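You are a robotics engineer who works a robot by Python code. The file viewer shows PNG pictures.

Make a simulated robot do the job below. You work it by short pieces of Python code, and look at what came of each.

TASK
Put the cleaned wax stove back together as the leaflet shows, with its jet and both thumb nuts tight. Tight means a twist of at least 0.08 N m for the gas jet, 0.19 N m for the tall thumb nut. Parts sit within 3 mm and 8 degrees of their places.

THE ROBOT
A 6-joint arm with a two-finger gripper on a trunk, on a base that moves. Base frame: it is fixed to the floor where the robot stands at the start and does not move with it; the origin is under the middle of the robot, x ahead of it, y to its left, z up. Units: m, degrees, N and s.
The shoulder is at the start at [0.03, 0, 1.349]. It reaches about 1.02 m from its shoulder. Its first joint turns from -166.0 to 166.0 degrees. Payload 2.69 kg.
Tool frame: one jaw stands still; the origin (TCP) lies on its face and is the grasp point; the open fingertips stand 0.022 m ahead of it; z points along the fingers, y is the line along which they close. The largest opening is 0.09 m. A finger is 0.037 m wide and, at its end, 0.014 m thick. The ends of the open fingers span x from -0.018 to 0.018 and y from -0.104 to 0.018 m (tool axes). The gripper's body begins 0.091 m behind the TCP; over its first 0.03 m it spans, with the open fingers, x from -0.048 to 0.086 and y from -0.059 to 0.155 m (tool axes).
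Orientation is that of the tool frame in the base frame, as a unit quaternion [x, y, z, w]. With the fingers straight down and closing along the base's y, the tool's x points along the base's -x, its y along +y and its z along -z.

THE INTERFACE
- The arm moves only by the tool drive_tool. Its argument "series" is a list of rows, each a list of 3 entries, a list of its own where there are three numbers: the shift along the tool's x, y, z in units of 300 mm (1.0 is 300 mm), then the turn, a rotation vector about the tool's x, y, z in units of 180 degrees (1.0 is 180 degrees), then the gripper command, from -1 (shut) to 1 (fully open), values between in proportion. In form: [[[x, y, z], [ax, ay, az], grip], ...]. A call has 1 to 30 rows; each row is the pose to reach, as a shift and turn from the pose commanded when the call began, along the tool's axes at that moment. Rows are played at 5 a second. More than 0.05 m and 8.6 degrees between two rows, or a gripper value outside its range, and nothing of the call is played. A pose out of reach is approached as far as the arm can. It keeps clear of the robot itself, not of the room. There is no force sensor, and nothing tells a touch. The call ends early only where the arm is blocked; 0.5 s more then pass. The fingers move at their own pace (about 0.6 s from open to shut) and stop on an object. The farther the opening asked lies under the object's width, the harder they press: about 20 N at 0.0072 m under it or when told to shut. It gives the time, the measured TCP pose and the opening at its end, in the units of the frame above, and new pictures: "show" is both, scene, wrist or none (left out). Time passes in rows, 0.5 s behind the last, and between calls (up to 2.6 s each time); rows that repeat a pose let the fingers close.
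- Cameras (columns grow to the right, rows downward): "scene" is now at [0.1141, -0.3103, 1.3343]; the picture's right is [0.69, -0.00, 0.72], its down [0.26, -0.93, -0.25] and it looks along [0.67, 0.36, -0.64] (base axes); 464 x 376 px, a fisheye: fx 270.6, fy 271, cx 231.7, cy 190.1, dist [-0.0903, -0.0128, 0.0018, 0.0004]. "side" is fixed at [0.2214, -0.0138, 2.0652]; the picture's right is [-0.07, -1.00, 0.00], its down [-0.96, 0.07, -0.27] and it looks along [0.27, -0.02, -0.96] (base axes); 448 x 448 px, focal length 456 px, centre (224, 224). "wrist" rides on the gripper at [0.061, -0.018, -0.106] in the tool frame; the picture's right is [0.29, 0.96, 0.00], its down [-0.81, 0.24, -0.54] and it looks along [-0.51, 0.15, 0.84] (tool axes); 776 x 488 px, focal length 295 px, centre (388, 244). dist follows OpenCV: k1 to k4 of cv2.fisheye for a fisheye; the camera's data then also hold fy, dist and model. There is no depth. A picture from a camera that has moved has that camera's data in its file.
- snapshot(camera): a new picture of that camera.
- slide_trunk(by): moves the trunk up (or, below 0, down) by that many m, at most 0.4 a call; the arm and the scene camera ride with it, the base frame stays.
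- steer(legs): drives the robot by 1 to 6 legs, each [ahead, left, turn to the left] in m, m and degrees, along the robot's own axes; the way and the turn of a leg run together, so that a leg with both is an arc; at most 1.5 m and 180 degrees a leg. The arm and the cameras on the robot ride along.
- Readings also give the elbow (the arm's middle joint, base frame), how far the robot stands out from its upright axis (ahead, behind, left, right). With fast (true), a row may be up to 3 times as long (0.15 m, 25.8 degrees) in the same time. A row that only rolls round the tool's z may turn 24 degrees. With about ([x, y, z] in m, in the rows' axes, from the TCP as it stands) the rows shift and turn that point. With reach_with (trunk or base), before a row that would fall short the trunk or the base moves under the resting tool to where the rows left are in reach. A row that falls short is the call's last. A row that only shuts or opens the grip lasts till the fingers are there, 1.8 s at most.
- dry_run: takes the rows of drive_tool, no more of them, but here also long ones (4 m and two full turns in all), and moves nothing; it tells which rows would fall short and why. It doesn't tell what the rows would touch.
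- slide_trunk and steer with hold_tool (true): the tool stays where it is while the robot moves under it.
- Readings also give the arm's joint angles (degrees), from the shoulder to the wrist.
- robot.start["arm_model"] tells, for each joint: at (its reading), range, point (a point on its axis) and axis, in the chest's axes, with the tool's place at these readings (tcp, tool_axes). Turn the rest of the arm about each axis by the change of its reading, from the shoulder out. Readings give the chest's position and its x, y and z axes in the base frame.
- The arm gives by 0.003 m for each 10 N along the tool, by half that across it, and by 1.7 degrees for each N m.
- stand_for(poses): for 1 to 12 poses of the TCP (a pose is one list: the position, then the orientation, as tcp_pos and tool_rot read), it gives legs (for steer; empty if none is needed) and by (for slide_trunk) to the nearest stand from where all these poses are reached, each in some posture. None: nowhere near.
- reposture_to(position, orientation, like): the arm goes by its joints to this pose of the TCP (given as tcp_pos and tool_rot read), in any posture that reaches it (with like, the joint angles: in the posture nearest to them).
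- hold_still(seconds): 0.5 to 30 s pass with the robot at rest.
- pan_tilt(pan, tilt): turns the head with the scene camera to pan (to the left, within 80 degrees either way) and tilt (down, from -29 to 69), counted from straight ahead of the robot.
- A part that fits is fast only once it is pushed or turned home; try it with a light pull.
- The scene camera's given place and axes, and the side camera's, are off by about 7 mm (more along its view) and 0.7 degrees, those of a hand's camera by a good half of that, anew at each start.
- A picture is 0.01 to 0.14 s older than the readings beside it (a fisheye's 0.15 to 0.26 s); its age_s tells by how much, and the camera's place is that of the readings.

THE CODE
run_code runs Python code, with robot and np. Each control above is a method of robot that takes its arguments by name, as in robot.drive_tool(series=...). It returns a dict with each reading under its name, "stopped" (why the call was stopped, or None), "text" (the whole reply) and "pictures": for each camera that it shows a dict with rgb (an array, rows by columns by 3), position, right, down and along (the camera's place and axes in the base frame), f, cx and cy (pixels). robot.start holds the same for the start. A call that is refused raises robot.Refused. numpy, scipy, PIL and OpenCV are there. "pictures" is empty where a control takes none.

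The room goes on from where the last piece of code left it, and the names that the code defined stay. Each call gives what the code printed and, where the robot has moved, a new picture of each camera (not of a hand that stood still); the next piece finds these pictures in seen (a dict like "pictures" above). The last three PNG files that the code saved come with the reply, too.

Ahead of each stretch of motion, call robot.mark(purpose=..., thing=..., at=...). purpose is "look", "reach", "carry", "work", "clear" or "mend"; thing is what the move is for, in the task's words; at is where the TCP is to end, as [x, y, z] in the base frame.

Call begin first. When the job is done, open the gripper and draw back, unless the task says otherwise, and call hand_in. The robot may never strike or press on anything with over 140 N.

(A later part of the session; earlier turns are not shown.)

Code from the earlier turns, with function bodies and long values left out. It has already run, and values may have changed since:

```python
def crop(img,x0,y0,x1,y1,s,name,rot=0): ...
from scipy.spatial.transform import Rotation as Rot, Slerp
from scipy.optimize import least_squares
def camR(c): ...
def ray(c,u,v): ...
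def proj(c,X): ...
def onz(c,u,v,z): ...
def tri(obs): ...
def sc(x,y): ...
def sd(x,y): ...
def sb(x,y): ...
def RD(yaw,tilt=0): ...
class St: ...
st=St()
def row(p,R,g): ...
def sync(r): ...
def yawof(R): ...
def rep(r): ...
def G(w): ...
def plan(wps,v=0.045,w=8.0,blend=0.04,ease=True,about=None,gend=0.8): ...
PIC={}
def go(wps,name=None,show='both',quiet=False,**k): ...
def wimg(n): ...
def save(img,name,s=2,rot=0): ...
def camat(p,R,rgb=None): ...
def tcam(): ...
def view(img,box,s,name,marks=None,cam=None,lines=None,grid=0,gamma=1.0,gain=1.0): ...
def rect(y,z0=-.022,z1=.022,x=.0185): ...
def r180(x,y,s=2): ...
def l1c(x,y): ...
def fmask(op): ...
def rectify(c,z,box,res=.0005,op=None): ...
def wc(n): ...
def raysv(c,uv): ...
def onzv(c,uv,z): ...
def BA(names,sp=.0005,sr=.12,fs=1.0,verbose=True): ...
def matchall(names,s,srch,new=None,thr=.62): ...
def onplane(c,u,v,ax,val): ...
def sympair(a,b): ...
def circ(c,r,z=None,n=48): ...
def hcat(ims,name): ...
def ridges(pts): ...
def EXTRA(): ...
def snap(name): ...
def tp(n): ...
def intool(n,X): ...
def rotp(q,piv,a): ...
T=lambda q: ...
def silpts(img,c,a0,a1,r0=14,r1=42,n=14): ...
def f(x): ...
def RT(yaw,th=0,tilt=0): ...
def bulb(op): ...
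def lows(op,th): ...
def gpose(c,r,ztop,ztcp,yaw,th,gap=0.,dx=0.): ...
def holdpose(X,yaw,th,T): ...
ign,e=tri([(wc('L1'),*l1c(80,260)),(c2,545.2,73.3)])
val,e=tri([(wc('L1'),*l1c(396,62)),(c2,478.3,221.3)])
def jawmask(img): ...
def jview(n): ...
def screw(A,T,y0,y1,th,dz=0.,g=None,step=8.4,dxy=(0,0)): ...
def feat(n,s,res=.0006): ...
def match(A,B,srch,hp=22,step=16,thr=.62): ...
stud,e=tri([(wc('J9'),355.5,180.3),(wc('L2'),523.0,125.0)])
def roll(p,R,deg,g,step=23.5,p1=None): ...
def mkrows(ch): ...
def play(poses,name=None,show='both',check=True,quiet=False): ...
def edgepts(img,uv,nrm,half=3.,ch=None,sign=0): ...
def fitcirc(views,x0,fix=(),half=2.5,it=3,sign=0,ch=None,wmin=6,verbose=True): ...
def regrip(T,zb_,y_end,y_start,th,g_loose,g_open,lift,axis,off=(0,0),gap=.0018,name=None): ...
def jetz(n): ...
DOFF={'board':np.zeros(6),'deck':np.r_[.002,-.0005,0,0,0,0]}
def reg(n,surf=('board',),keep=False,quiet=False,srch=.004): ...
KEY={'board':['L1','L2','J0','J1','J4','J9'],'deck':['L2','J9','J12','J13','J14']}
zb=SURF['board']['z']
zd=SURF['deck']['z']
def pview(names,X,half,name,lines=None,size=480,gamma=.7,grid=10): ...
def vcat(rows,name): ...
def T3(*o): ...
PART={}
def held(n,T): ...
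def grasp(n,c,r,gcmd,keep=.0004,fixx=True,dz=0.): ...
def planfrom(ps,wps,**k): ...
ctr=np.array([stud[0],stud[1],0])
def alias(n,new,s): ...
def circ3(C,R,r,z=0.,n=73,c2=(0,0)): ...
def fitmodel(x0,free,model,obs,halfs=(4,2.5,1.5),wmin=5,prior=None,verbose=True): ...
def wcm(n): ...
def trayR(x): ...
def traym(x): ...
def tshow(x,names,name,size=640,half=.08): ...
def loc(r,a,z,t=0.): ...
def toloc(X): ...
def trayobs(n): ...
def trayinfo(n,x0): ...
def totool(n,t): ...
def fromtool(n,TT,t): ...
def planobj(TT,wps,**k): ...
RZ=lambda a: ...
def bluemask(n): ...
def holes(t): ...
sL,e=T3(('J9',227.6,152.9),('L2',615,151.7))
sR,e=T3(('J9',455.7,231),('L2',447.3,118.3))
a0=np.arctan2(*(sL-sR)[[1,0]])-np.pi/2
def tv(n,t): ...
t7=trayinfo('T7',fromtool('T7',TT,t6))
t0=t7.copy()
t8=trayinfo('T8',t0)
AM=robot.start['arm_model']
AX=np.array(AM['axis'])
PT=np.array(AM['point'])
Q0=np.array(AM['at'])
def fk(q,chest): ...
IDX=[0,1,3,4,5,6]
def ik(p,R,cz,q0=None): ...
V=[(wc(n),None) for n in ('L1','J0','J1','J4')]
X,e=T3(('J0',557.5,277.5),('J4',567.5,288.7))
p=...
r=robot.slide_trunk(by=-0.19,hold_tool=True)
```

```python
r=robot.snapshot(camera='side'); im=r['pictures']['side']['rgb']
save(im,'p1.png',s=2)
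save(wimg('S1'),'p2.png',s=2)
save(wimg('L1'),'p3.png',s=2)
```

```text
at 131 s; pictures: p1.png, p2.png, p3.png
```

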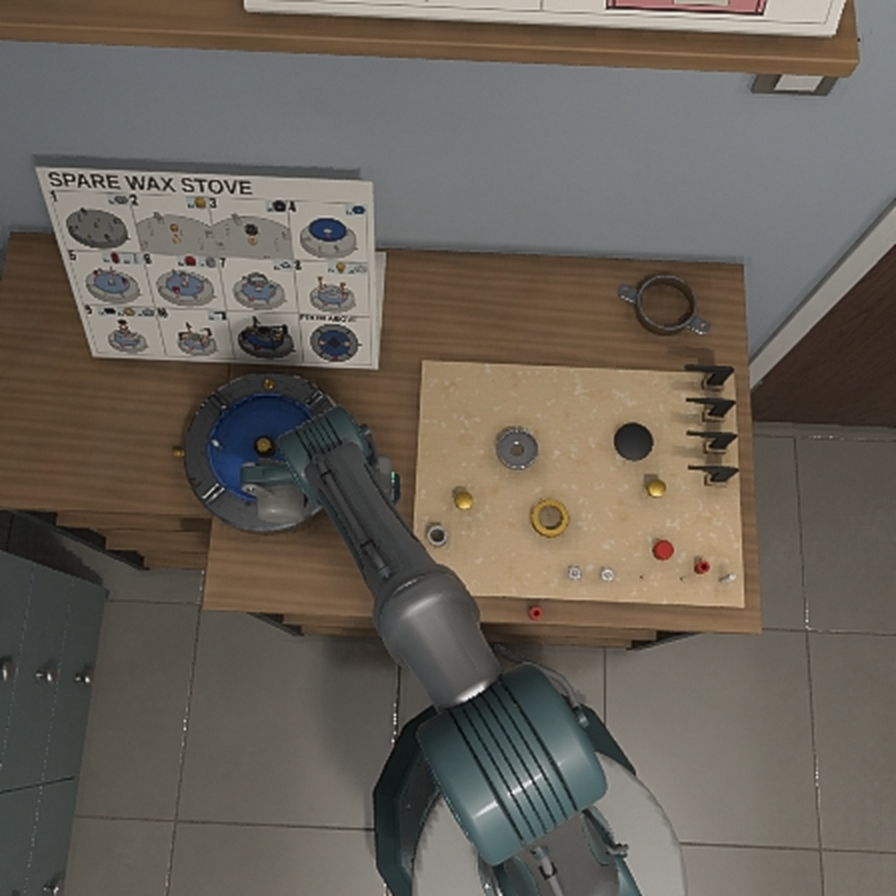

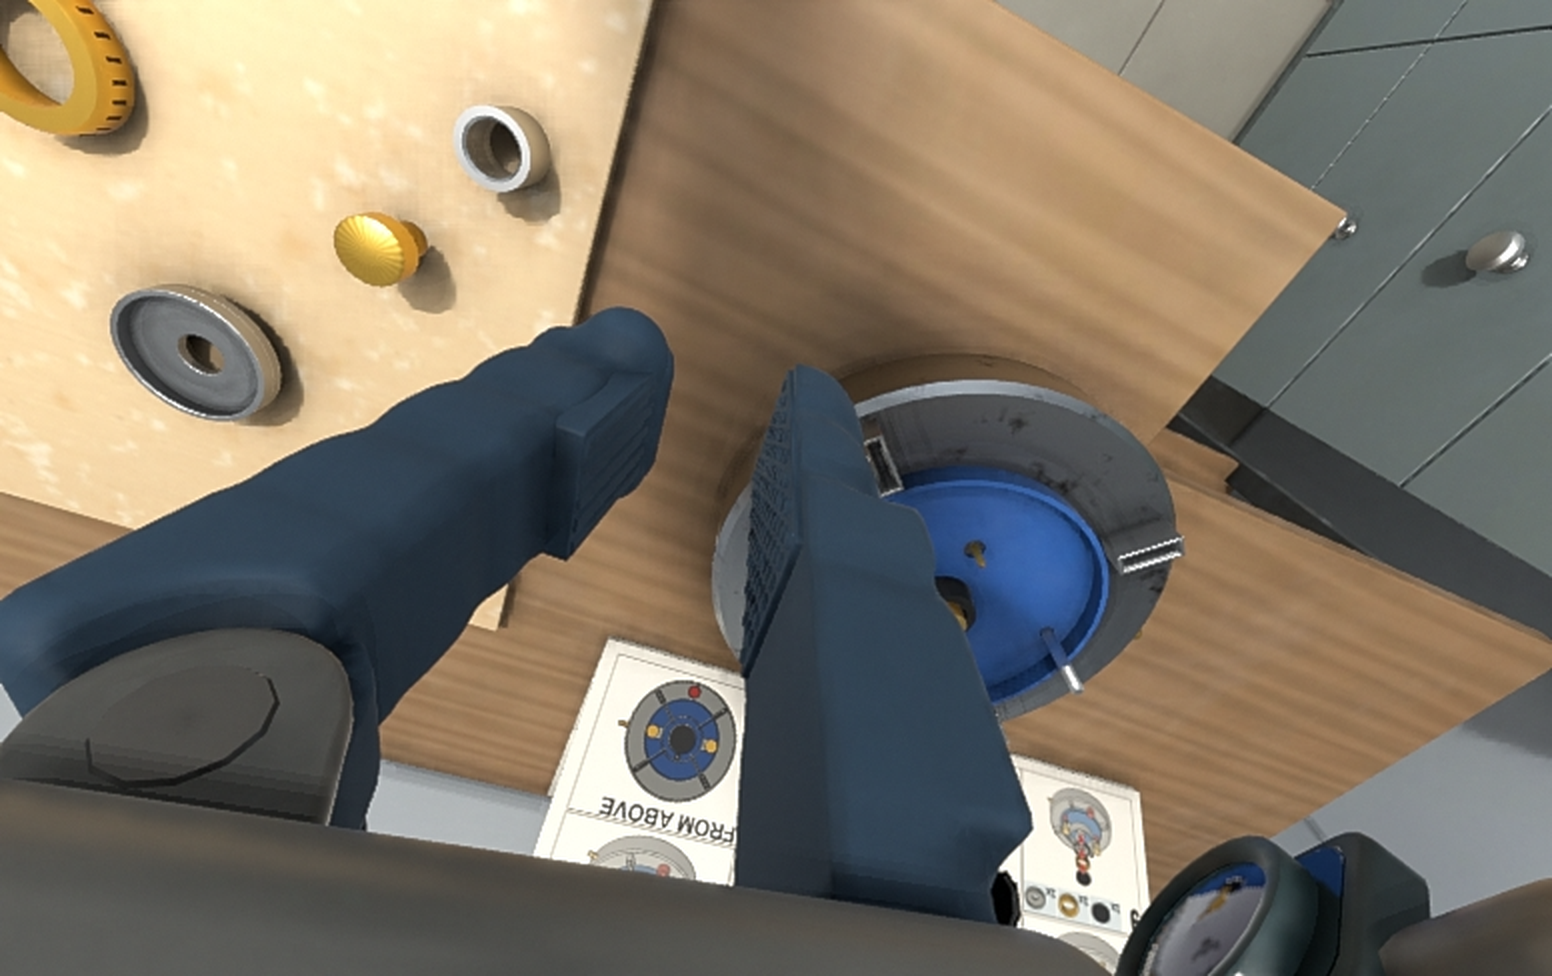

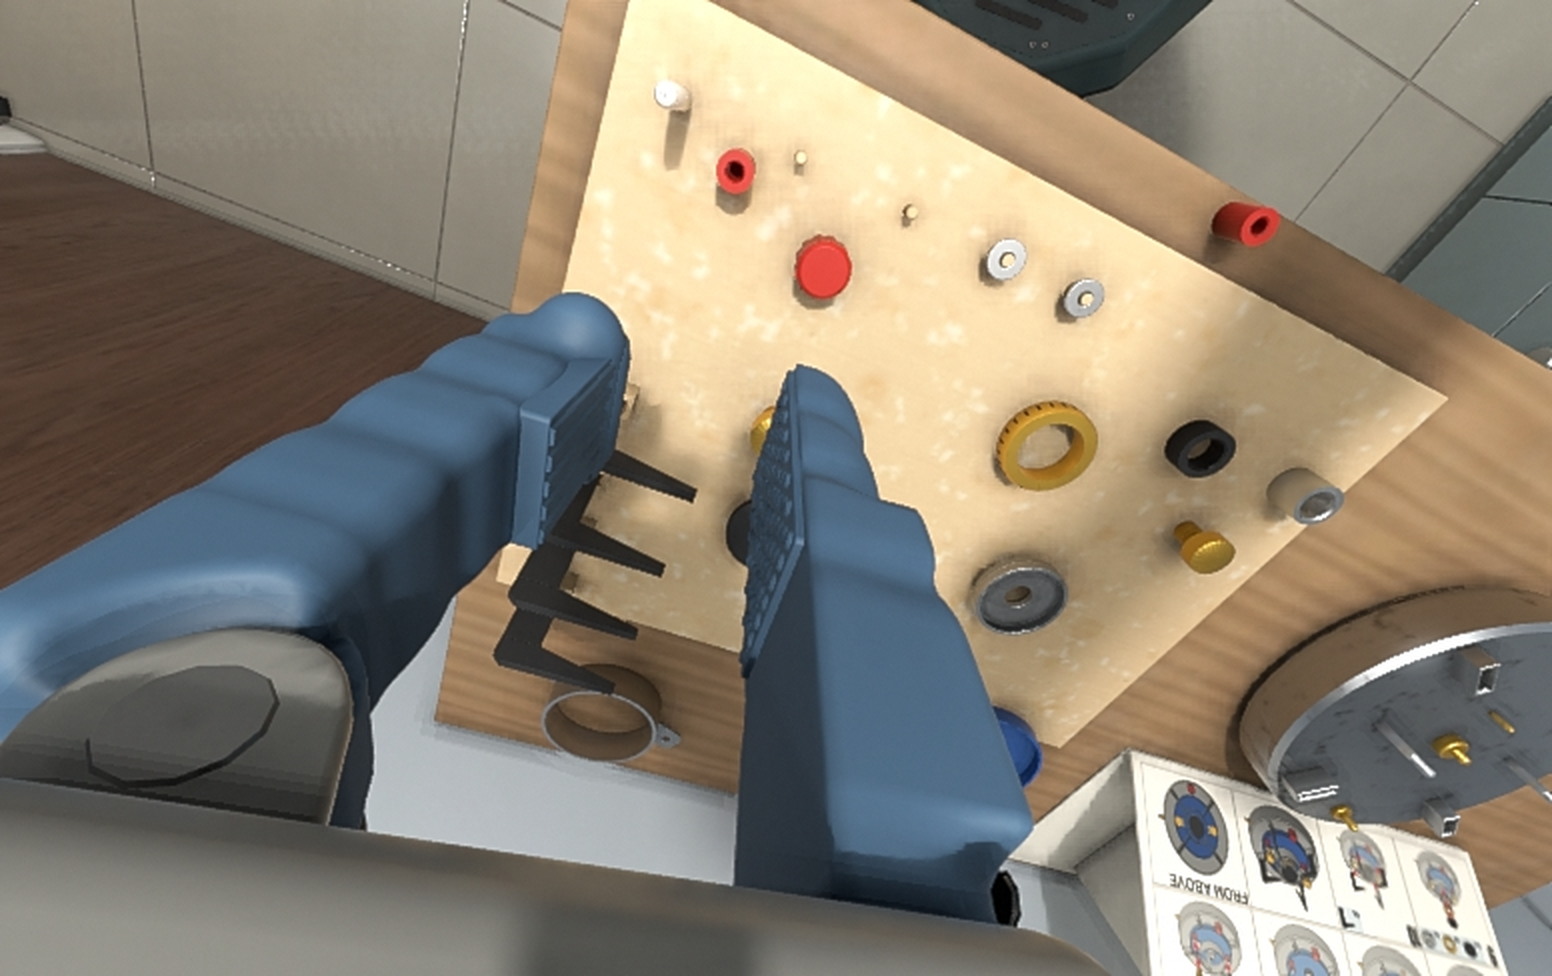

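```python
DOFF['board']=np.array([.001,.0005,.0013,0,0,0]); DOFF['deck']=np.array([.003,.001,.001,0,0,0])
s1=PART['sp1']
L=[circ(s1[:3],.008),circ([s1[0],s1[1],.7995],.008)]+[np.array([[x,-.21,zb],[x,-.10,zb]]) for x in (.35,.36)]
pview(['L1','L2','J0','J4'],s1[:3],.04,'p1.png',lines=L,size=480)
for n in ['L1','L2','L3','J0','J1','J4','J9','C0','T0','S0','S1']:
    print(n,np.round(PIC[n]['p'],3),round(yawof(PIC[n]['R']),1),np.round(proj(wc(n),s1[:3])[0]))
```

```text
L1 [ 0.42 -0.36  1.  ] -0.0 [630. 113.]
L2 [0.6 0.1 1. ] -10.0 [-363. -981.]
L3 [0.745 0.2   1.   ] -15.0 [1347. 1447.]
J0 [ 0.595 -0.228  0.903] 150.0 [377. 401.]
J1 [ 0.59  -0.228  0.833] 150.0 [374. 469.]
J4 [ 0.591 -0.227  0.857] 150.0 [368. 430.]
J9 [0.586 0.193 0.918] -175.0 [521. 384.]
C0 [ 0.435 -0.088  0.833] 15.0 [ 367. -221.]
T0 [ 0.737 -0.187  0.847] 166.9 [338. 506.]
S0 [0.47  0.08  0.955] -0.0 [ -14. -284.]
S1 [0.47  0.08  0.955] -0.0 [ -12. -283.]
at 131 s; pictures: p1.png
```

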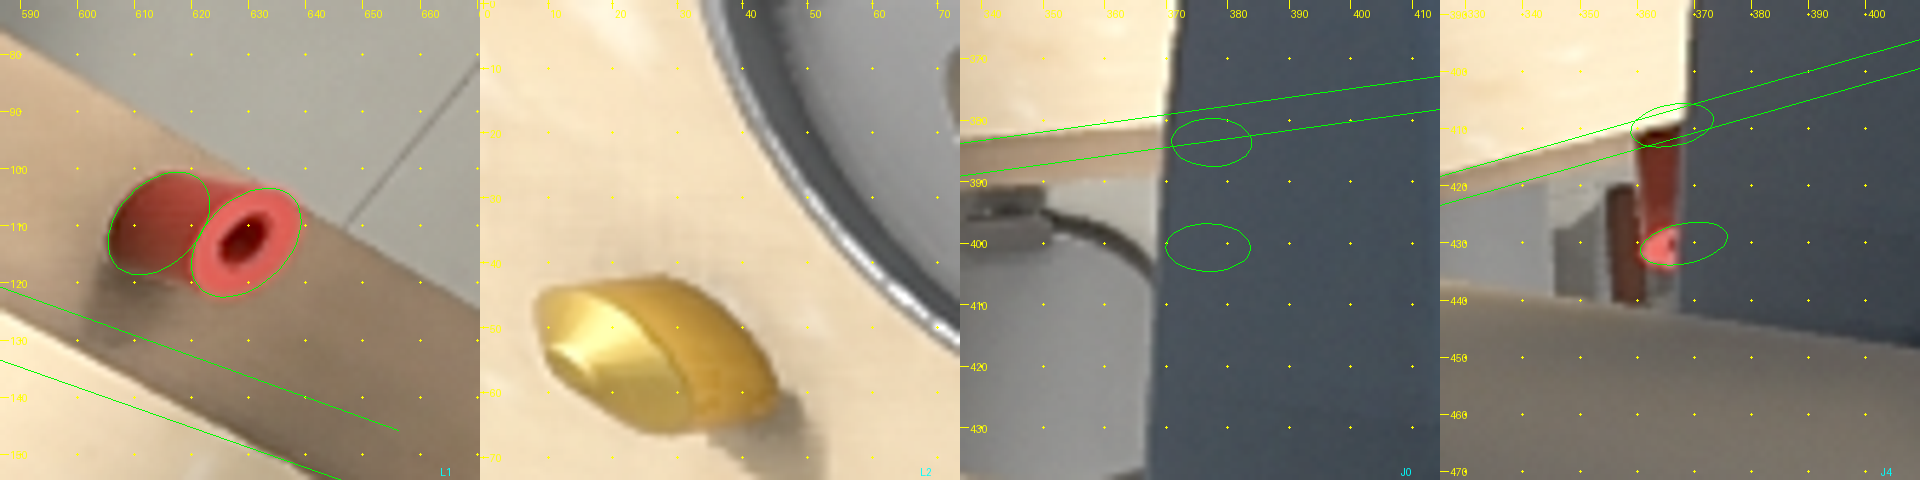

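```python
c=wc('L1'); 
import cv2
g=cv2.cvtColor(c['rgb'],cv2.COLOR_RGB2GRAY).astype(float)
E=[]
for u in range(480,720,20):
    v0=int(0+ (u-358)*0.545)
    col=g[v0-14:v0+14,u-1:u+2].mean(1); d=np.diff(col); j=np.argmax(d); E.append((u,v0-14+j+.5))
E=np.array(E); Q=onzv(c,E,zb); print(np.round(Q[:,:2],4))
k=np.polyfit(Q[:,1],Q[:,0],1); print(np.degrees(np.arctan(k[0])), np.polyval(k,[-.19,-.155,-.13]))
for yaw,tilt in [(0,0),(0,-4),(-8,0),(-8,-3)]:
    p=np.array([s1[0],s1[1],0.8255])+RD(yaw).apply([0,.01,0])
    print(yaw,tilt,ik(p,RT(yaw,0,tilt),1.02), ik(p+[0,0,.06],RT(yaw,0,tilt),1.02))
print(st.r['text'])
```

```text
[[ 0.3396 -0.2981]
 [ 0.3421 -0.2773]
 [ 0.3447 -0.2557]
 [ 0.3467 -0.2339]
 [ 0.3495 -0.2108]
 [ 0.3524 -0.1868]
 [ 0.3546 -0.1626]
 [ 0.3577 -0.1368]
 [ 0.3609 -0.1101]
 [ 0.3643 -0.0823]
 [ 0.3669 -0.0542]
 [ 0.3705 -0.0241]]
6.4121552029390445 [0.3518 0.3558 0.3586]
0 0 (array([  1.,  15.,   0., 146.,   0.,  20.,  -2.]), 0.0) (array([  1.,   5.,   0., 144.,   0.,  32.,  -2.]), 0.0)
0 -4 (array([  1.,  16.,   0., 143.,   0.,  25.,  -1.]), 0.0) (array([  1.,   7.,   0., 141.,   0.,  36.,  -1.]), 0.0)
-8 0 (array([  1.,  15.,   0., 146.,   0.,  20.,   6.]), 0.0) (array([  1.,   5.,   0., 143.,   0.,  32.,   6.]), 0.0)
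-8 -3 (array([  2.,  16.,   0., 144.,   1.,  24.,   5.]), 0.0) (array([  2.,   6.,   0., 141.,   1.,  35.,   6.]), 0.0)
t: 131.2
tcp_pos: [0.4741, 0.0779, 0.9568]
tool_rot: [0.002, 1.0, -0.001, 0.002]
opening: 0.0239
joint angles: [-26.1, 18.8, 0.0, 108.4, -0.2, 52.5, 26.5]
elbow: [0.1825, -0.0619, 1.3917]
trunk travel left (down, up): [-0.088, 0.452]
robot x, y, heading: [0.0013, -0.1409, 0.1]
stands out: [0.533, 0.27, 0.325, 0.27]
chest position: [0.0031, -0.1369, 1.0199]
chest axes: [[1.0, 0.0012, -0.0024], [-0.0012, 1.0, -0.001], [0.0024, 0.001, 1.0]]
head pan, tilt: [5.0, 45.0]
at 131 s; pictures: none, as the robot has not moved
```

```python
yaw=-6.4; tilt=-3
d=DOFF['board'][:3]
pg=np.array([s1[0],s1[1],0.8262])+RD(yaw).apply([.002,.008+.0035,0])-d
Rg=RT(yaw,0,tilt)
robot.mark(purpose='reach',thing='red spacer',at=[float(a) for a in pg])
ps=plan([(pg+[0,0,.07],Rg,G(.025)),(pg+[0,0,.022],Rg,None,.03),(pg,Rg,None,.012)],blend=[.05,.005])
print(len(ps))
play(ps,'S2'); reg('S2',('board',))
pview(['S2'],s1[:3],.03,'p1.png',lines=[circ(s1[:3],.008),circ([s1[0],s1[1],.7995],.008)],size=800)
```

```text
11
t 134.2 tcp [ 0.3365 -0.1449  0.8265] yaw -6.2 err mm [ 4.7 -1.1  1.6] rot err [-0.05 -0.01  0.21] open 0.0249 J [1.5, 15.5, 0.0, 143.9, 0.4, 23.5, 4.5] chestz 1.02 stop None
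S2 board matches 87 med 0.24 d mm [1.94 0.09 0.01] deg [-0.01 -0.06  0.35]
at 134 s; pictures: scene, wrist, side, p1.png
```

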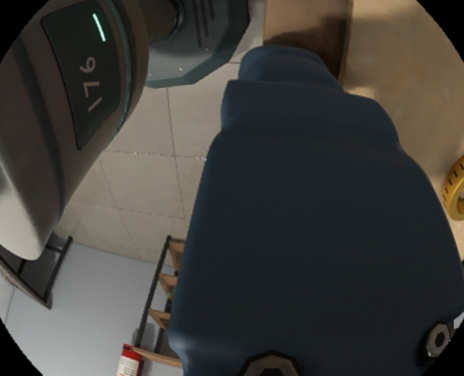

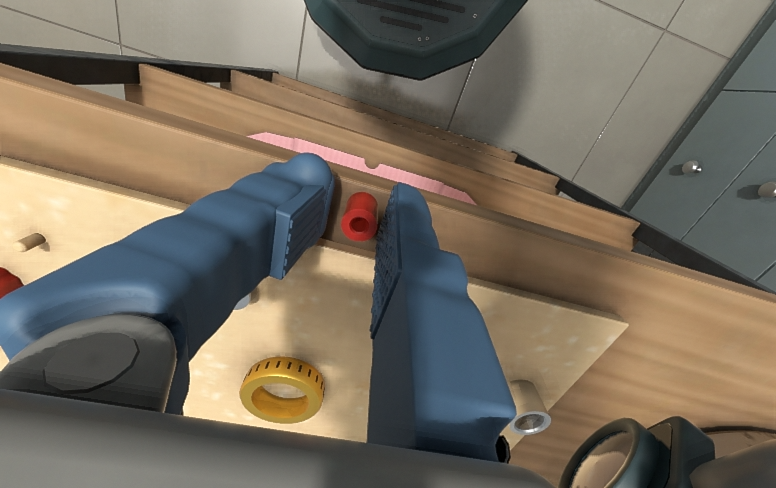

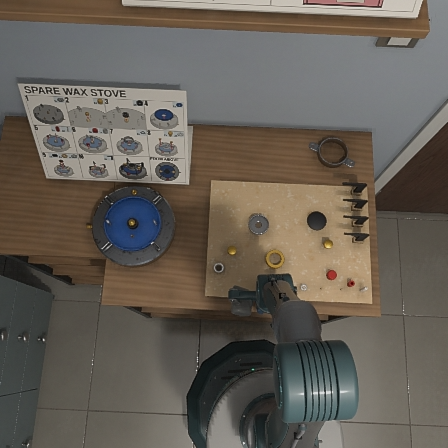

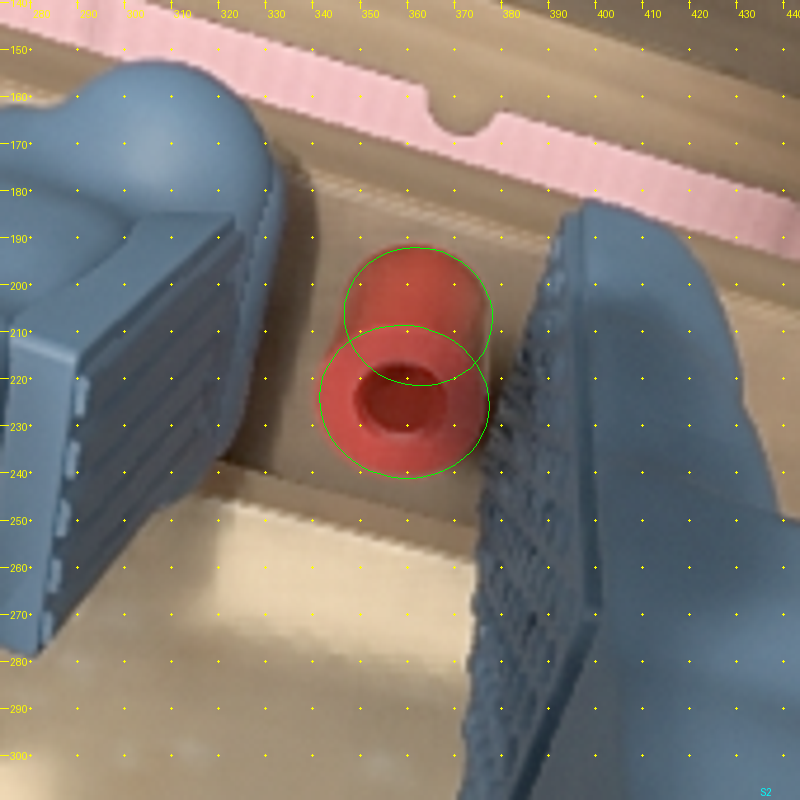

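```python
x=fitcirc([(wc('S2'),None)],[s1[0],s1[1],s1[2],.004],fix=(2,),sign=0,ch=0)
print(sR,sL)
rows,Ts=grasp('S2',x,.008,.009,keep=.0004,fixx=False,dz=.0008)
hS=s1[2]-.7995
tgt=np.array([sR[0],sR[1],.8837+.004+hS])-DOFF['deck'][:3]
Rp=RT(-3.2,0,-3); pp=tgt-Rp.apply(Ts)
robot.mark(purpose='reach',thing='red spacer',at=[float(a) for a in rows[-1][0]])
r=play(rows,None,show=None)
assert .0125<r['opening']<.0175
robot.mark(purpose='carry',thing='red spacer',at=[float(a) for a in pp-[0,0,.042]])
p0=st.p.copy()
go([(p0+[0,0,.075],None,None,.03),(pp+[-.03,-.03,.02],Rp,None),(pp,Rp,None,.02)],'S3',blend=[.04,.02])
PIC['S3']['mask']=bluemask('S3'); reg('S3',('deck',))
```

```text
circle [ 333.53 -155.25  820.77    4.34] n 70 med 0.10
[0.5813 0.1366 0.8837] [0.5885 0.2635 0.8838]
gap 3.5 T [-1.3 -8.   4.9]
t 135.3 tcp [ 0.3341 -0.1489  0.8253] yaw -6.5 err mm [ 2.7 -2.  -0.4] rot err [-0.17  0.11 -0.13] open 0.0148 J [2.1, 15.5, 0.0, 143.9, 0.5, 23.6, 4.1] chestz 1.02 stop None
t 139.2 tcp [0.5819 0.1416 0.915 ] yaw -3.6 err mm [ 4.1 -2.1  2.1] rot err [ 0.02 -0.02 -0.36] open 0.0148 J [-26.3, 38.6, 0.0, 82.3, 1.7, 61.5, 29.0] chestz 1.0204 stop None
S3 deck matches 120 med 0.30 d mm [4.53 0.3  1.05] deg [ 0.08 -0.19 -0.03]
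at 139 s; pictures: scene, wrist, side
```

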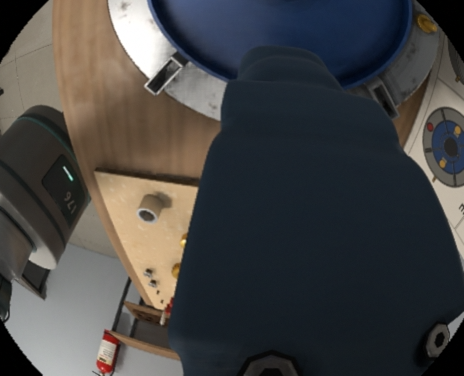

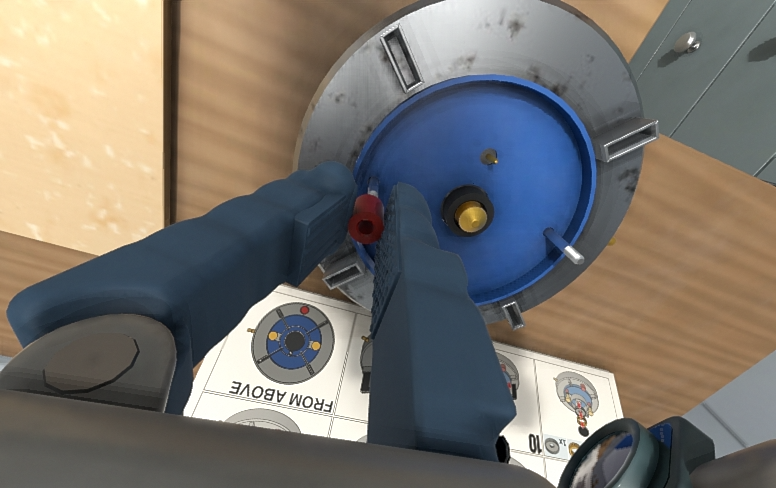

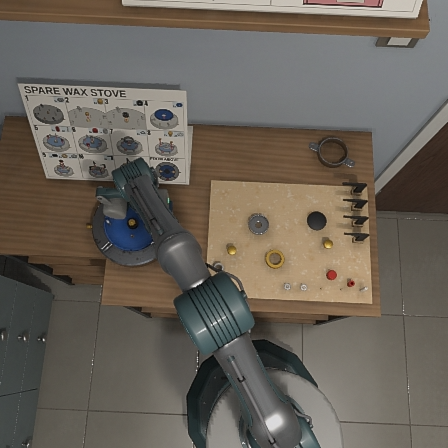

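```python
def stoveL():
    L=[circ([*sR[:2],z],.003) for z in (zd+.002,.8837)]+[circ([*sL[:2],z],.003) for z in (zd+.002,.8837)]
    L+=[circ([*ctr[:2],.858],.015),circ([*ctr[:2],zd+.0117],.0772),circ([*ctr[:2],zd+.0117],.0746),circ([*ign[:2],.8585],.0017),circ([*ign[:2],zd+.002],.0017)]
    return L
print(ctr,ign,val)
n='S3'; X=held(n,Ts)
x=fitcirc([(wc(n),None)],[*X,.00434],fix=(2,),sign=0,ch=0); print(np.round((x[:3]-X)*1e3,2), np.round((x[:3]-sR)*1e3,2))
L=stoveL()+[circ(x[:3],.008),circ(x[:3]-[0,0,hS],.008),circ(x[:3],x[3])]
a=pview([n],x[:3]-[0,0,.02],.025,None,lines=L,size=700)+pview([n],[*ctr[:2],.85],.09,None,lines=L,size=700)
hcat(a,'p1.png')
```

```text
[0.5851 0.2001 0.    ] [0.5493 0.2019 0.8585] [0.6796 0.1953 0.8592]
circle [583.12 135.49 909.01   3.54] n 72 med 0.21
[ 0.26 -0.45  0.  ] [ 1.79 -1.14 25.32]
at 139 s; pictures: p1.png
```

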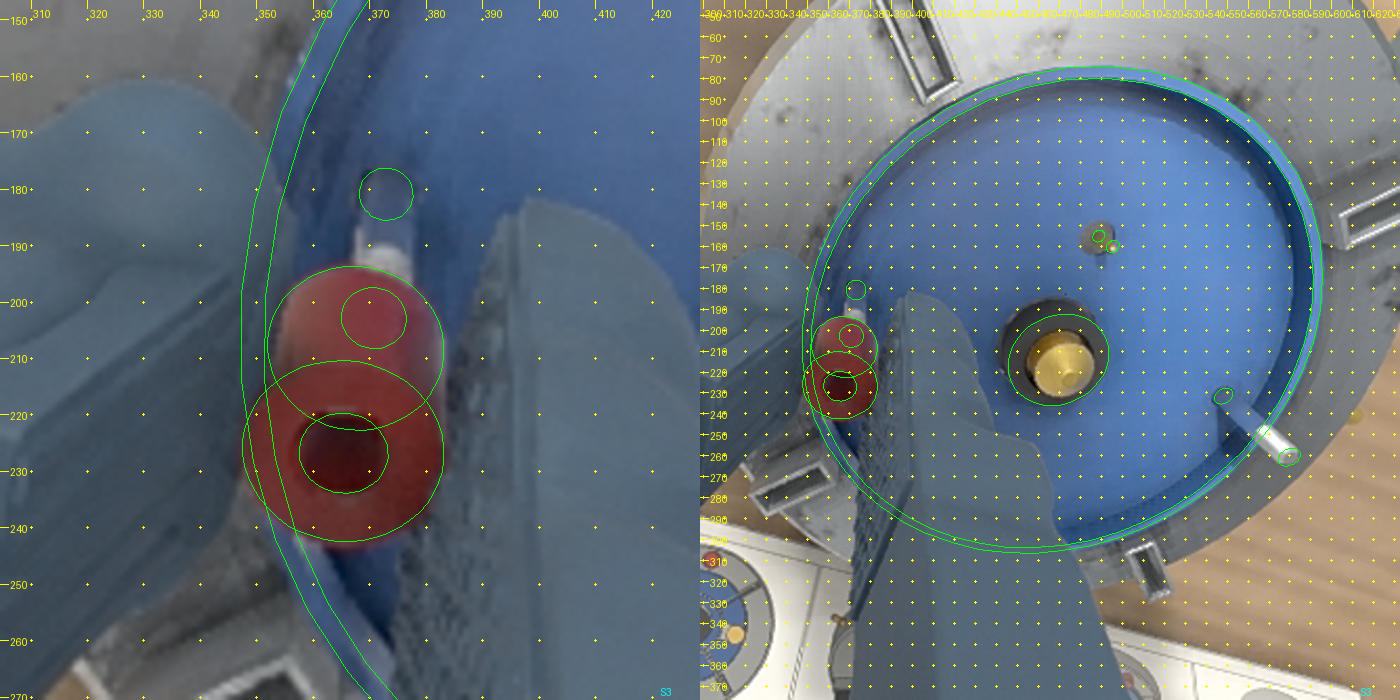

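```python
Ts=intool('S3',x[:3]); print(np.round(Ts*1e3,2))
p0=st.p.copy()
play([(p0+[-.0008,.0007,-.0015],st.R,st.g),(p0+[-.0013,.0011,-.003],st.R,st.g)],'S4',show='wrist')
def rd(n,keep=False):
    PIC[n]['mask']=bluemask(n); reg(n,('deck',),keep=keep)
DOFF['deck']=PIC['S3']['d'].copy()
rd('S4'); print(np.round((held('S4',Ts)-sR)*1e3,2))
```

```text
[-1.56 -8.43  4.87]
t 139.9 tcp [0.5809 0.1441 0.9109] yaw -3.6 err mm [ 4.4 -0.7  1. ] rot err [ 0.02 -0.02 -0.36] open 0.0148 J [-26.4, 38.7, 0.0, 82.6, 1.7, 61.1, 29.1] chestz 1.0204 stop None
S4 deck matches 113 med 0.31 d mm [4.52 0.31 0.83] deg [-0.01 -0.25 -0.05]
[ 0.49 -0.05 22.11]
at 140 s; pictures: scene, wrist, side
```

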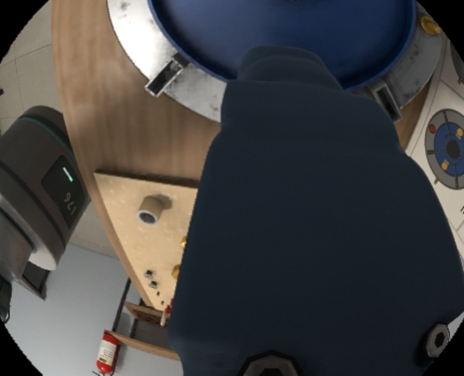

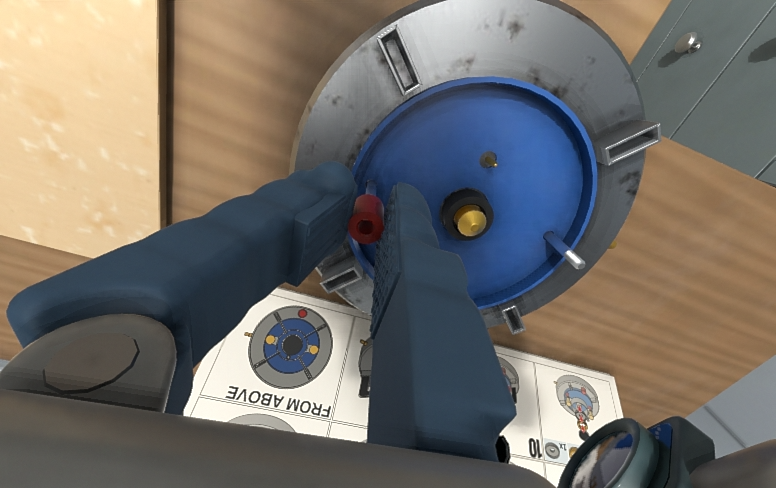

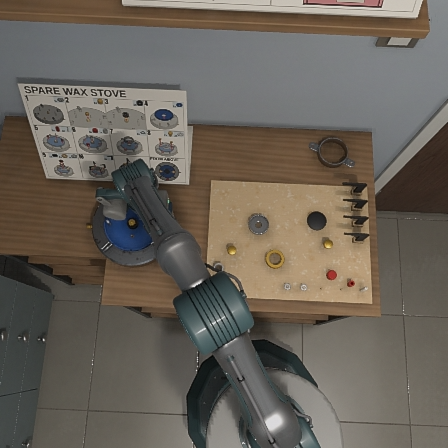

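```python
p0=st.p.copy()
ps=[(p0+[-.0004,0,-z],st.R,st.g) for z in (.0015,.004,.008,.015,.023,.030,.035,.037)]
play(ps,'S5',show='wrist')
rd('S5'); X=held('S5',Ts); print(np.round((X-sR)*1e3,2))
L=stoveL()+[circ(X,.008),circ(X-[0,0,hS],.008)]
a=pview(['S5'],X-[0,0,.005],.025,None,lines=L,size=700)+pview(['S5'],[*ctr[:2],.85],.09,None,lines=L,size=700)
hcat(a,'p1.png')
```

```text
t 141.8 tcp [0.5806 0.1439 0.8727] yaw -3.6 err mm [ 4.5 -0.9 -0.2] rot err [ 0.02 -0.02 -0.36] open 0.0148 J [-26.5, 41.2, 0.0, 84.4, 1.8, 56.8, 29.0] chestz 1.0204 stop None
S5 deck matches 90 med 0.80 d mm [4.24 0.24 0.46] deg [ 0.06 -0.28 -0.06]
[ -0.19  -0.11 -15.27]
at 142 s; pictures: scene, wrist, side, p1.png
```

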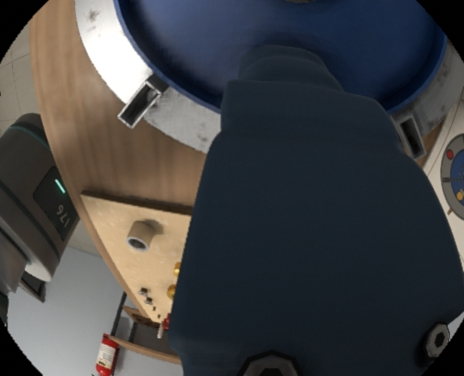

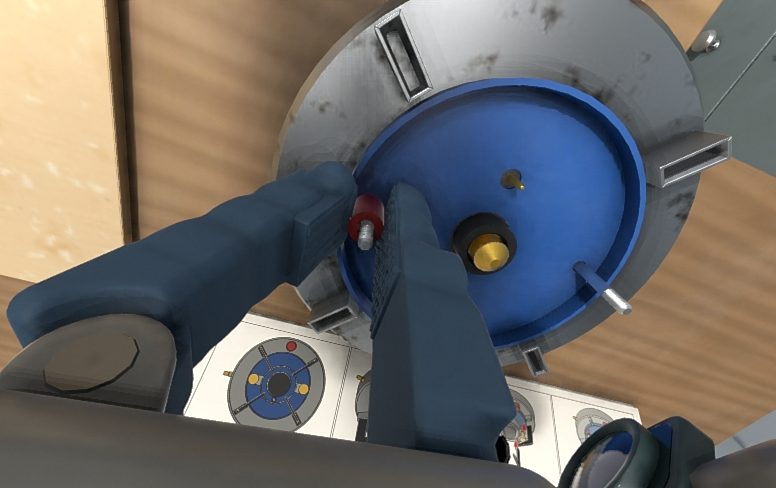

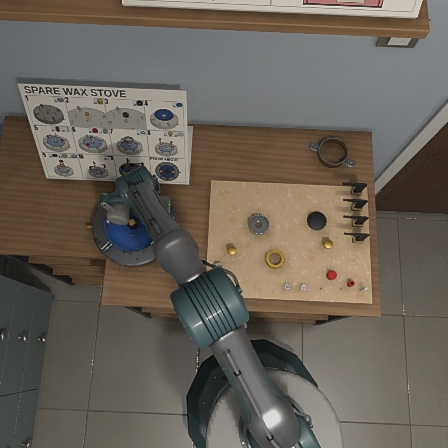

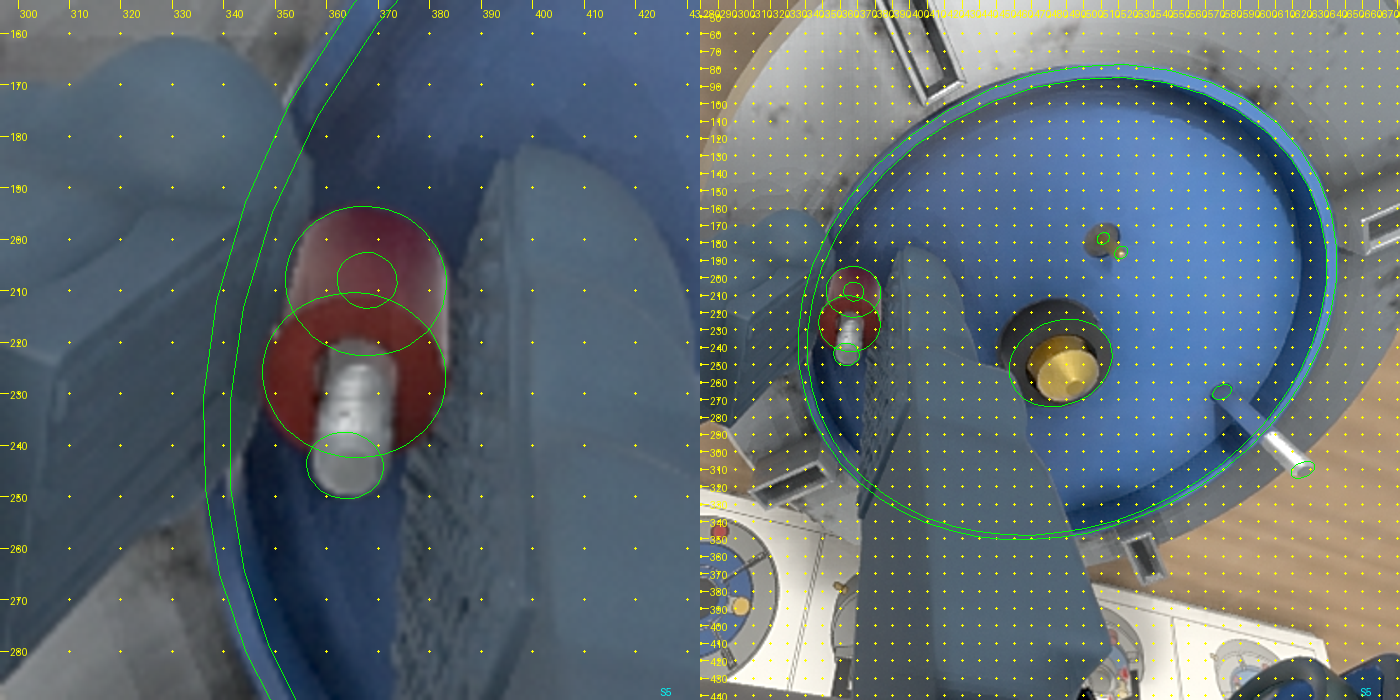

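```python
s2=PART['sp2']; yaw=65
DOFF['board']=PIC['S2']['d'].copy(); DOFF['board'][3:]=0
pg=np.array([s2[0],s2[1],0.8372])+RD(yaw).apply([0,.008+.0035,0])-DOFF['board'][:3]*[.7,1,1]
Rg=RT(yaw)
p0=st.p.copy(); side=RD(-3.2).apply([0,.001,0])
robot.mark(purpose='clear',thing='red spacer',at=[float(a) for a in p0+[0,0,.05]])
ps=[(p0+side*.5+[0,0,.0003],st.R,G(.0205)),(p0+side+[0,0,.001],st.R,G(.0205)),(p0+side+[0,0,.008],st.R,G(.0205)),(p0+side+[0,0,.028],st.R,G(.022)),(p0+side+[0,0,.05],st.R,G(.024))]
play(ps,'S6',show='wrist',quiet=True)
robot.mark(purpose='reach',thing='red spacer',at=[float(a) for a in pg])
go([(pg+[0,0,.09],Rg,G(.025)),(pg+[0,0,.024],Rg,None,.03),(pg,Rg,None,.012)],'S7',blend=[.04,.005])
reg('S7',('board',)); rd('S6')
a=pview(['S7'],s2[:3],.03,None,lines=[circ(s2[:3],.008),circ([s2[0],s2[1],zb],.008)],size=700)
X=np.array([*sR[:2],zd+.002+hS]); a+=pview(['S6'],X,.02,None,lines=stoveL()+[circ(X,.008),circ(X-[0,0,hS],.008)],size=700)
hcat(a,'p1.png')
```

```text
t 148.4 tcp [ 0.3703 -0.3857  0.8371] yaw 65.0 err mm [ 2.3 -2.  -0.1] rot err [-0.1  -0.06 -0.  ] open 0.0248 J [36.1, 22.8, 0.0, 126.8, -0.1, 30.3, -100.8] chestz 1.0197 stop None
S7 board matches 250 med 0.20 d mm [ 0.95 -1.3  -0.93] deg [-0.06  0.08  0.08]
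S6 deck matches 121 med 0.29 d mm [ 4.33 -0.51  0.13] deg [-0.03 -0.24 -0.06]
at 148 s; pictures: scene, wrist, side, p1.png
```

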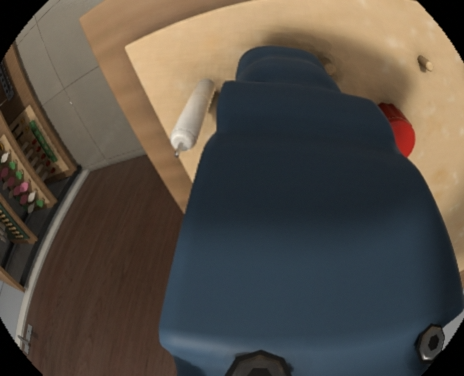

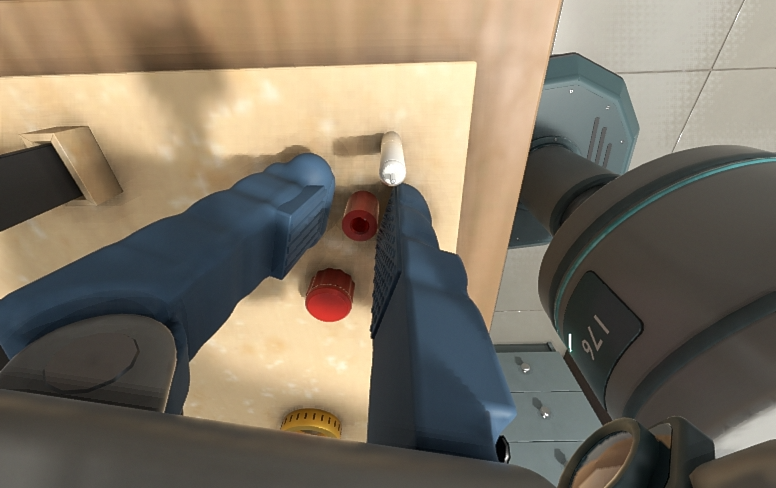

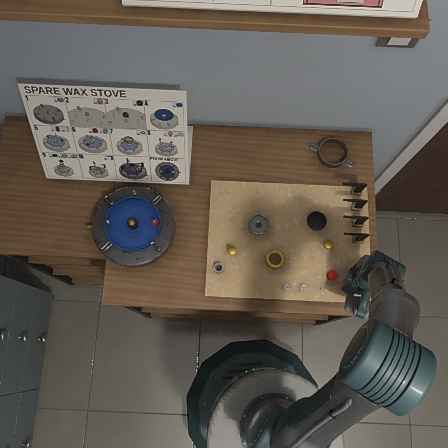

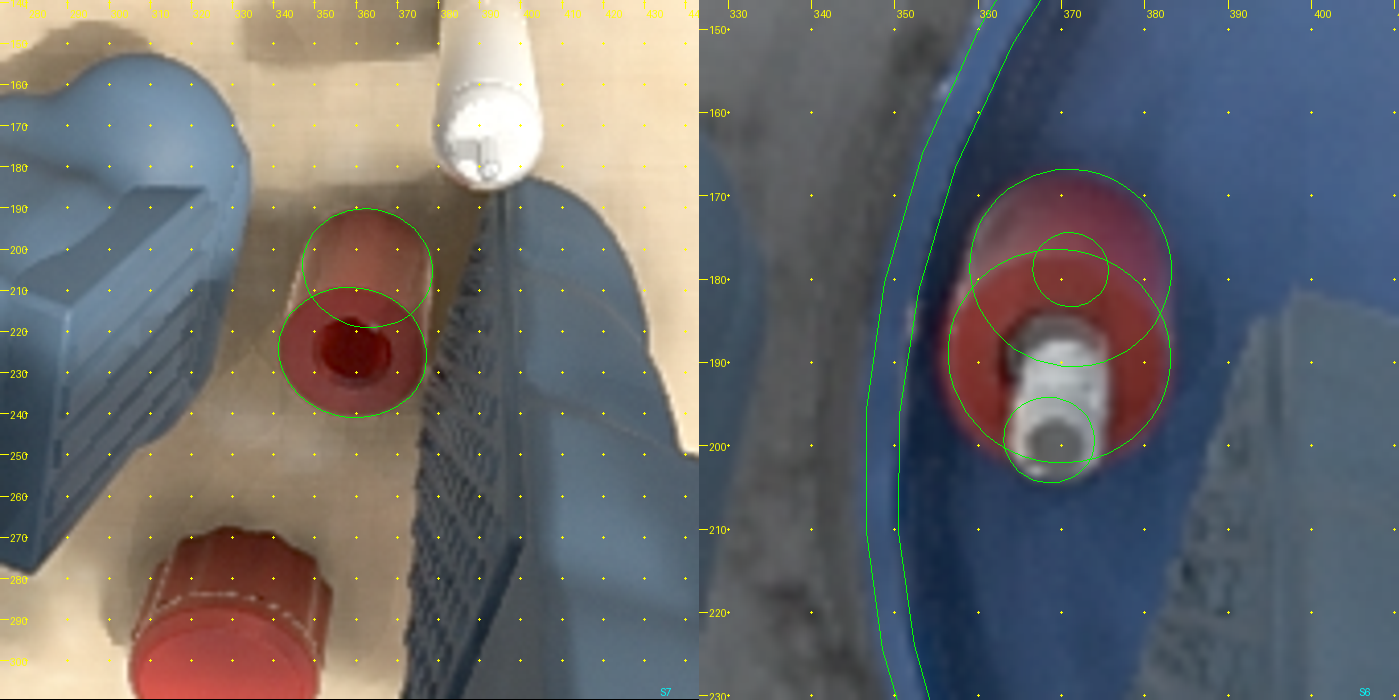

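```python
KEY['board'].append('S7')
x=fitcirc([(wc('S7'),None)],[s2[0],s2[1],s2[2],.004],fix=(2,),sign=0,ch=0)
rows,Ts=grasp('S7',x,.008,.009,keep=.0004,fixx=True,dz=.0005)
hS=.022
DOFF['deck']=np.array([.0038,.0005,.0008,0,0,0])
tgt=np.array([sL[0],sL[1],.8837+.0035+hS])-DOFF['deck'][:3]
Rp=RT(176.8); pp=tgt-Rp.apply(Ts)
robot.mark(purpose='reach',thing='red spacer',at=[float(a) for a in rows[-1][0]])
r=play(rows,None,show=None)
assert .0125<r['opening']<.0175
robot.mark(purpose='carry',thing='red spacer',at=[float(a) for a in pp-[0,0,.041]])
p0=st.p.copy()
go([(p0+[0,0,.085],None,None,.03),(pp+[-.015,-.04,.016],Rp,None),(pp,Rp,None,.02)],'S8',blend=[.035,.02])
rd('S8')
n='S8'; X=held(n,Ts)
x=fitcirc([(wc(n),None)],[*X,.004],fix=(2,),sign=0,ch=0); print(np.round((x[:3]-X)*1e3,2), np.round((x[:3]-sL)*1e3,2))
L=stoveL()+[circ(x[:3],.008),circ(x[:3]-[0,0,hS],.008),circ(x[:3],x[3])]
a=pview([n],x[:3]-[0,0,.02],.025,None,lines=L,size=700)+pview([n],[*ctr[:2],.85],.09,None,lines=L,size=700,grid=0)
hcat(a,'p1.png')
```

```text
circle [ 379.77 -388.37  831.98    4.35] n 69 med 0.11
gap 3.3 T [ 0.  -8.   4.8]
t 149.9 tcp [ 0.3736 -0.3842  0.8363] yaw 65.0 err mm [ 2.4 -0.7 -1.4] rot err [-0.06  0.1  -0.  ] open 0.0148 J [35.8, 23.0, 0.0, 126.1, 0.0, 30.9, -100.6] chestz 1.0198 stop None
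t 155.2 tcp [0.5884 0.2532 0.9138] yaw 176.8 err mm [ 4.2 -1.8  0.6] rot err [-0.24 -0.22 -0.01] open 0.0148 J [-35.1, 46.1, 0.0, 68.3, -0.3, 65.3, -141.5] chestz 1.0212 stop None
S8 deck matches 120 med 0.19 d mm [ 4.31 -1.6   0.43] deg [-0.09  0.1   0.07]
circle [590.06 261.81 908.82   4.27] n 72 med 0.11
[1.08 0.44 0.  ] [ 1.57 -1.66 25.01]
at 155 s; pictures: scene, wrist, side, p1.png
```

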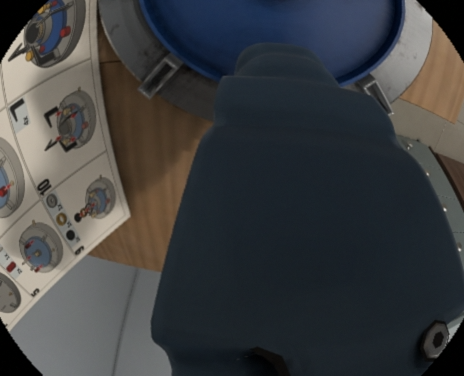

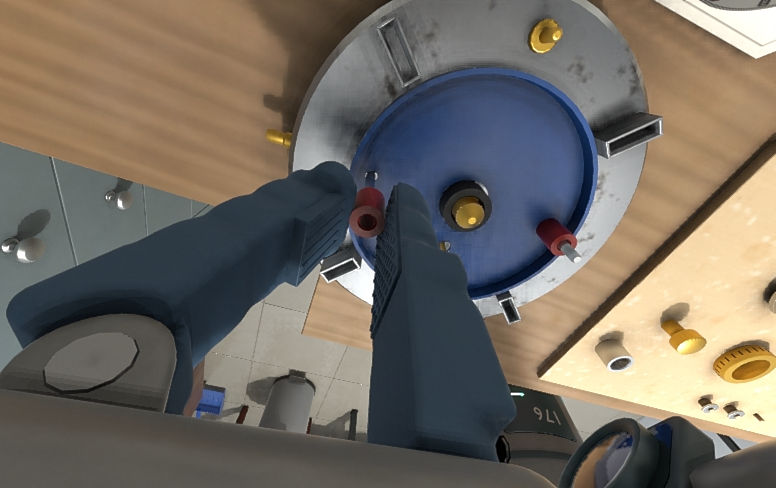

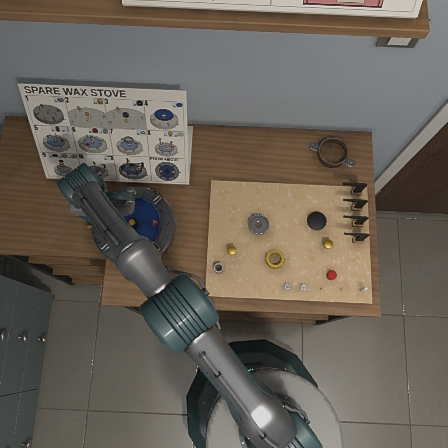

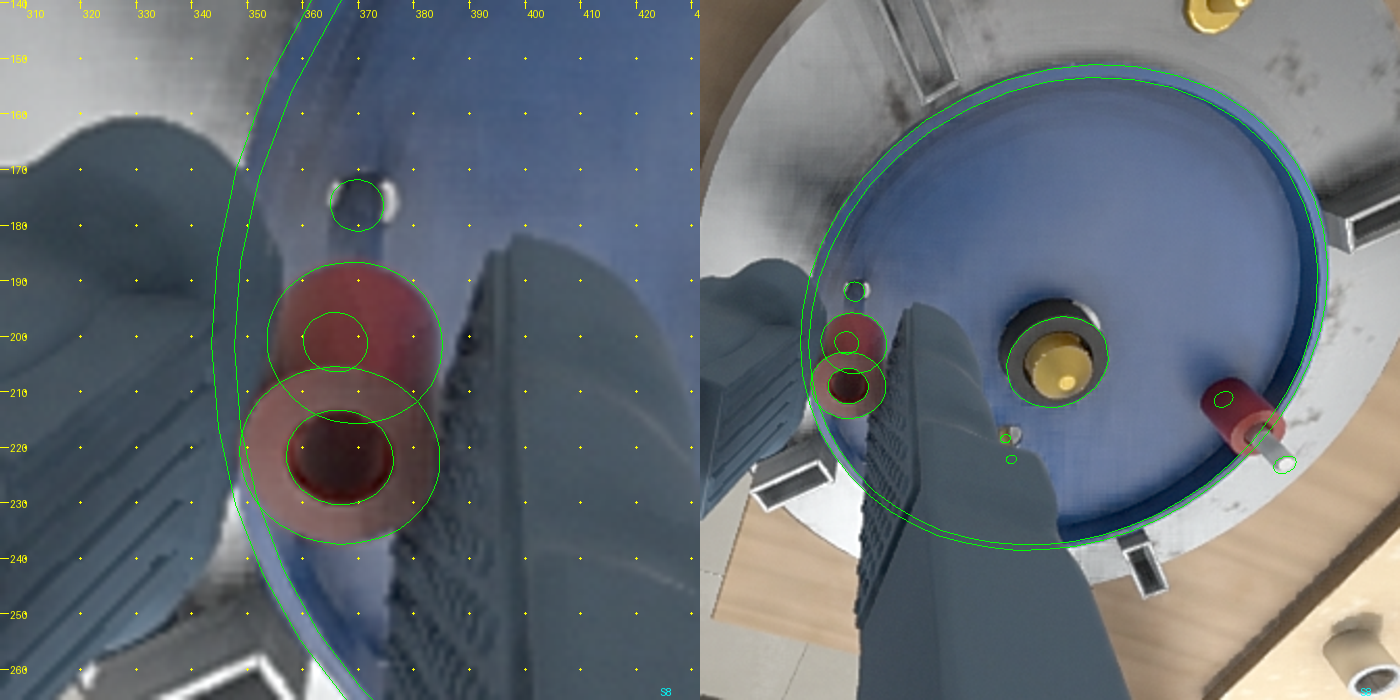

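```python
Ts=intool('S8',x[:3]); DOFF['deck']=PIC['S8']['d'].copy()
p0=st.p.copy()
play([(p0+[-.0009,.001,-.001],st.R,st.g),(p0+[-.0014,.0016,-.002],st.R,st.g)],'S9',show='wrist')
rd('S9'); e=held('S9',Ts)-sL; print(np.round(e*1e3,2))
if np.hypot(*e[:2])<.0007:
    p0=st.p.copy(); D=e[2]+sL[2]-(zd+.002+hS+.0008)
    print(D)
    ps=[(p0+[-.7*e[0],-.7*e[1],-z],st.R,st.g) for z in (.0015,.004,.008,.015,.023,.030,D-.002,D)]
    play(ps,'S10',show='wrist')
    rd('S10'); X=held('S10',Ts); print(np.round((X-sL)*1e3,2))
    L=stoveL()+[circ(X,.008),circ(X-[0,0,hS],.008)]
    a=pview(['S10'],X-[0,0,.005],.025,None,lines=L,size=700)+pview(['S10'],[*ctr[:2],.85],.09,None,lines=L,size=700,grid=0)
    hcat(a,'p1.png')
```

```text
t 155.9 tcp [0.5869 0.2553 0.9126] yaw 176.8 err mm [ 4.1 -1.3  1.4] rot err [-0.24 -0.22 -0.01] open 0.0148 J [-35.2, 46.2, 0.0, 68.5, -0.3, 65.1, -141.3] chestz 1.0212 stop None
S9 deck matches 112 med 0.15 d mm [ 4.64 -1.99  0.7 ] deg [-0.08  0.11  0.1 ]
[ 0.49 -0.45 23.28]
0.03825217420735316
t 157.6 tcp [0.587  0.255  0.8741] yaw 176.8 err mm [ 4.5 -1.9  1.2] rot err [-0.12 -0.23 -0.01] open 0.0148 J [-35.3, 48.4, 0.0, 70.3, -0.3, 60.9, -141.3] chestz 1.0213 stop None
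S10 deck matches 66 med 0.15 d mm [ 4.41 -1.63  1.05] deg [ 0.03 -0.07  0.19]
[ -0.08   0.24 -14.6 ]
at 158 s; pictures: scene, wrist, side, p1.png
```

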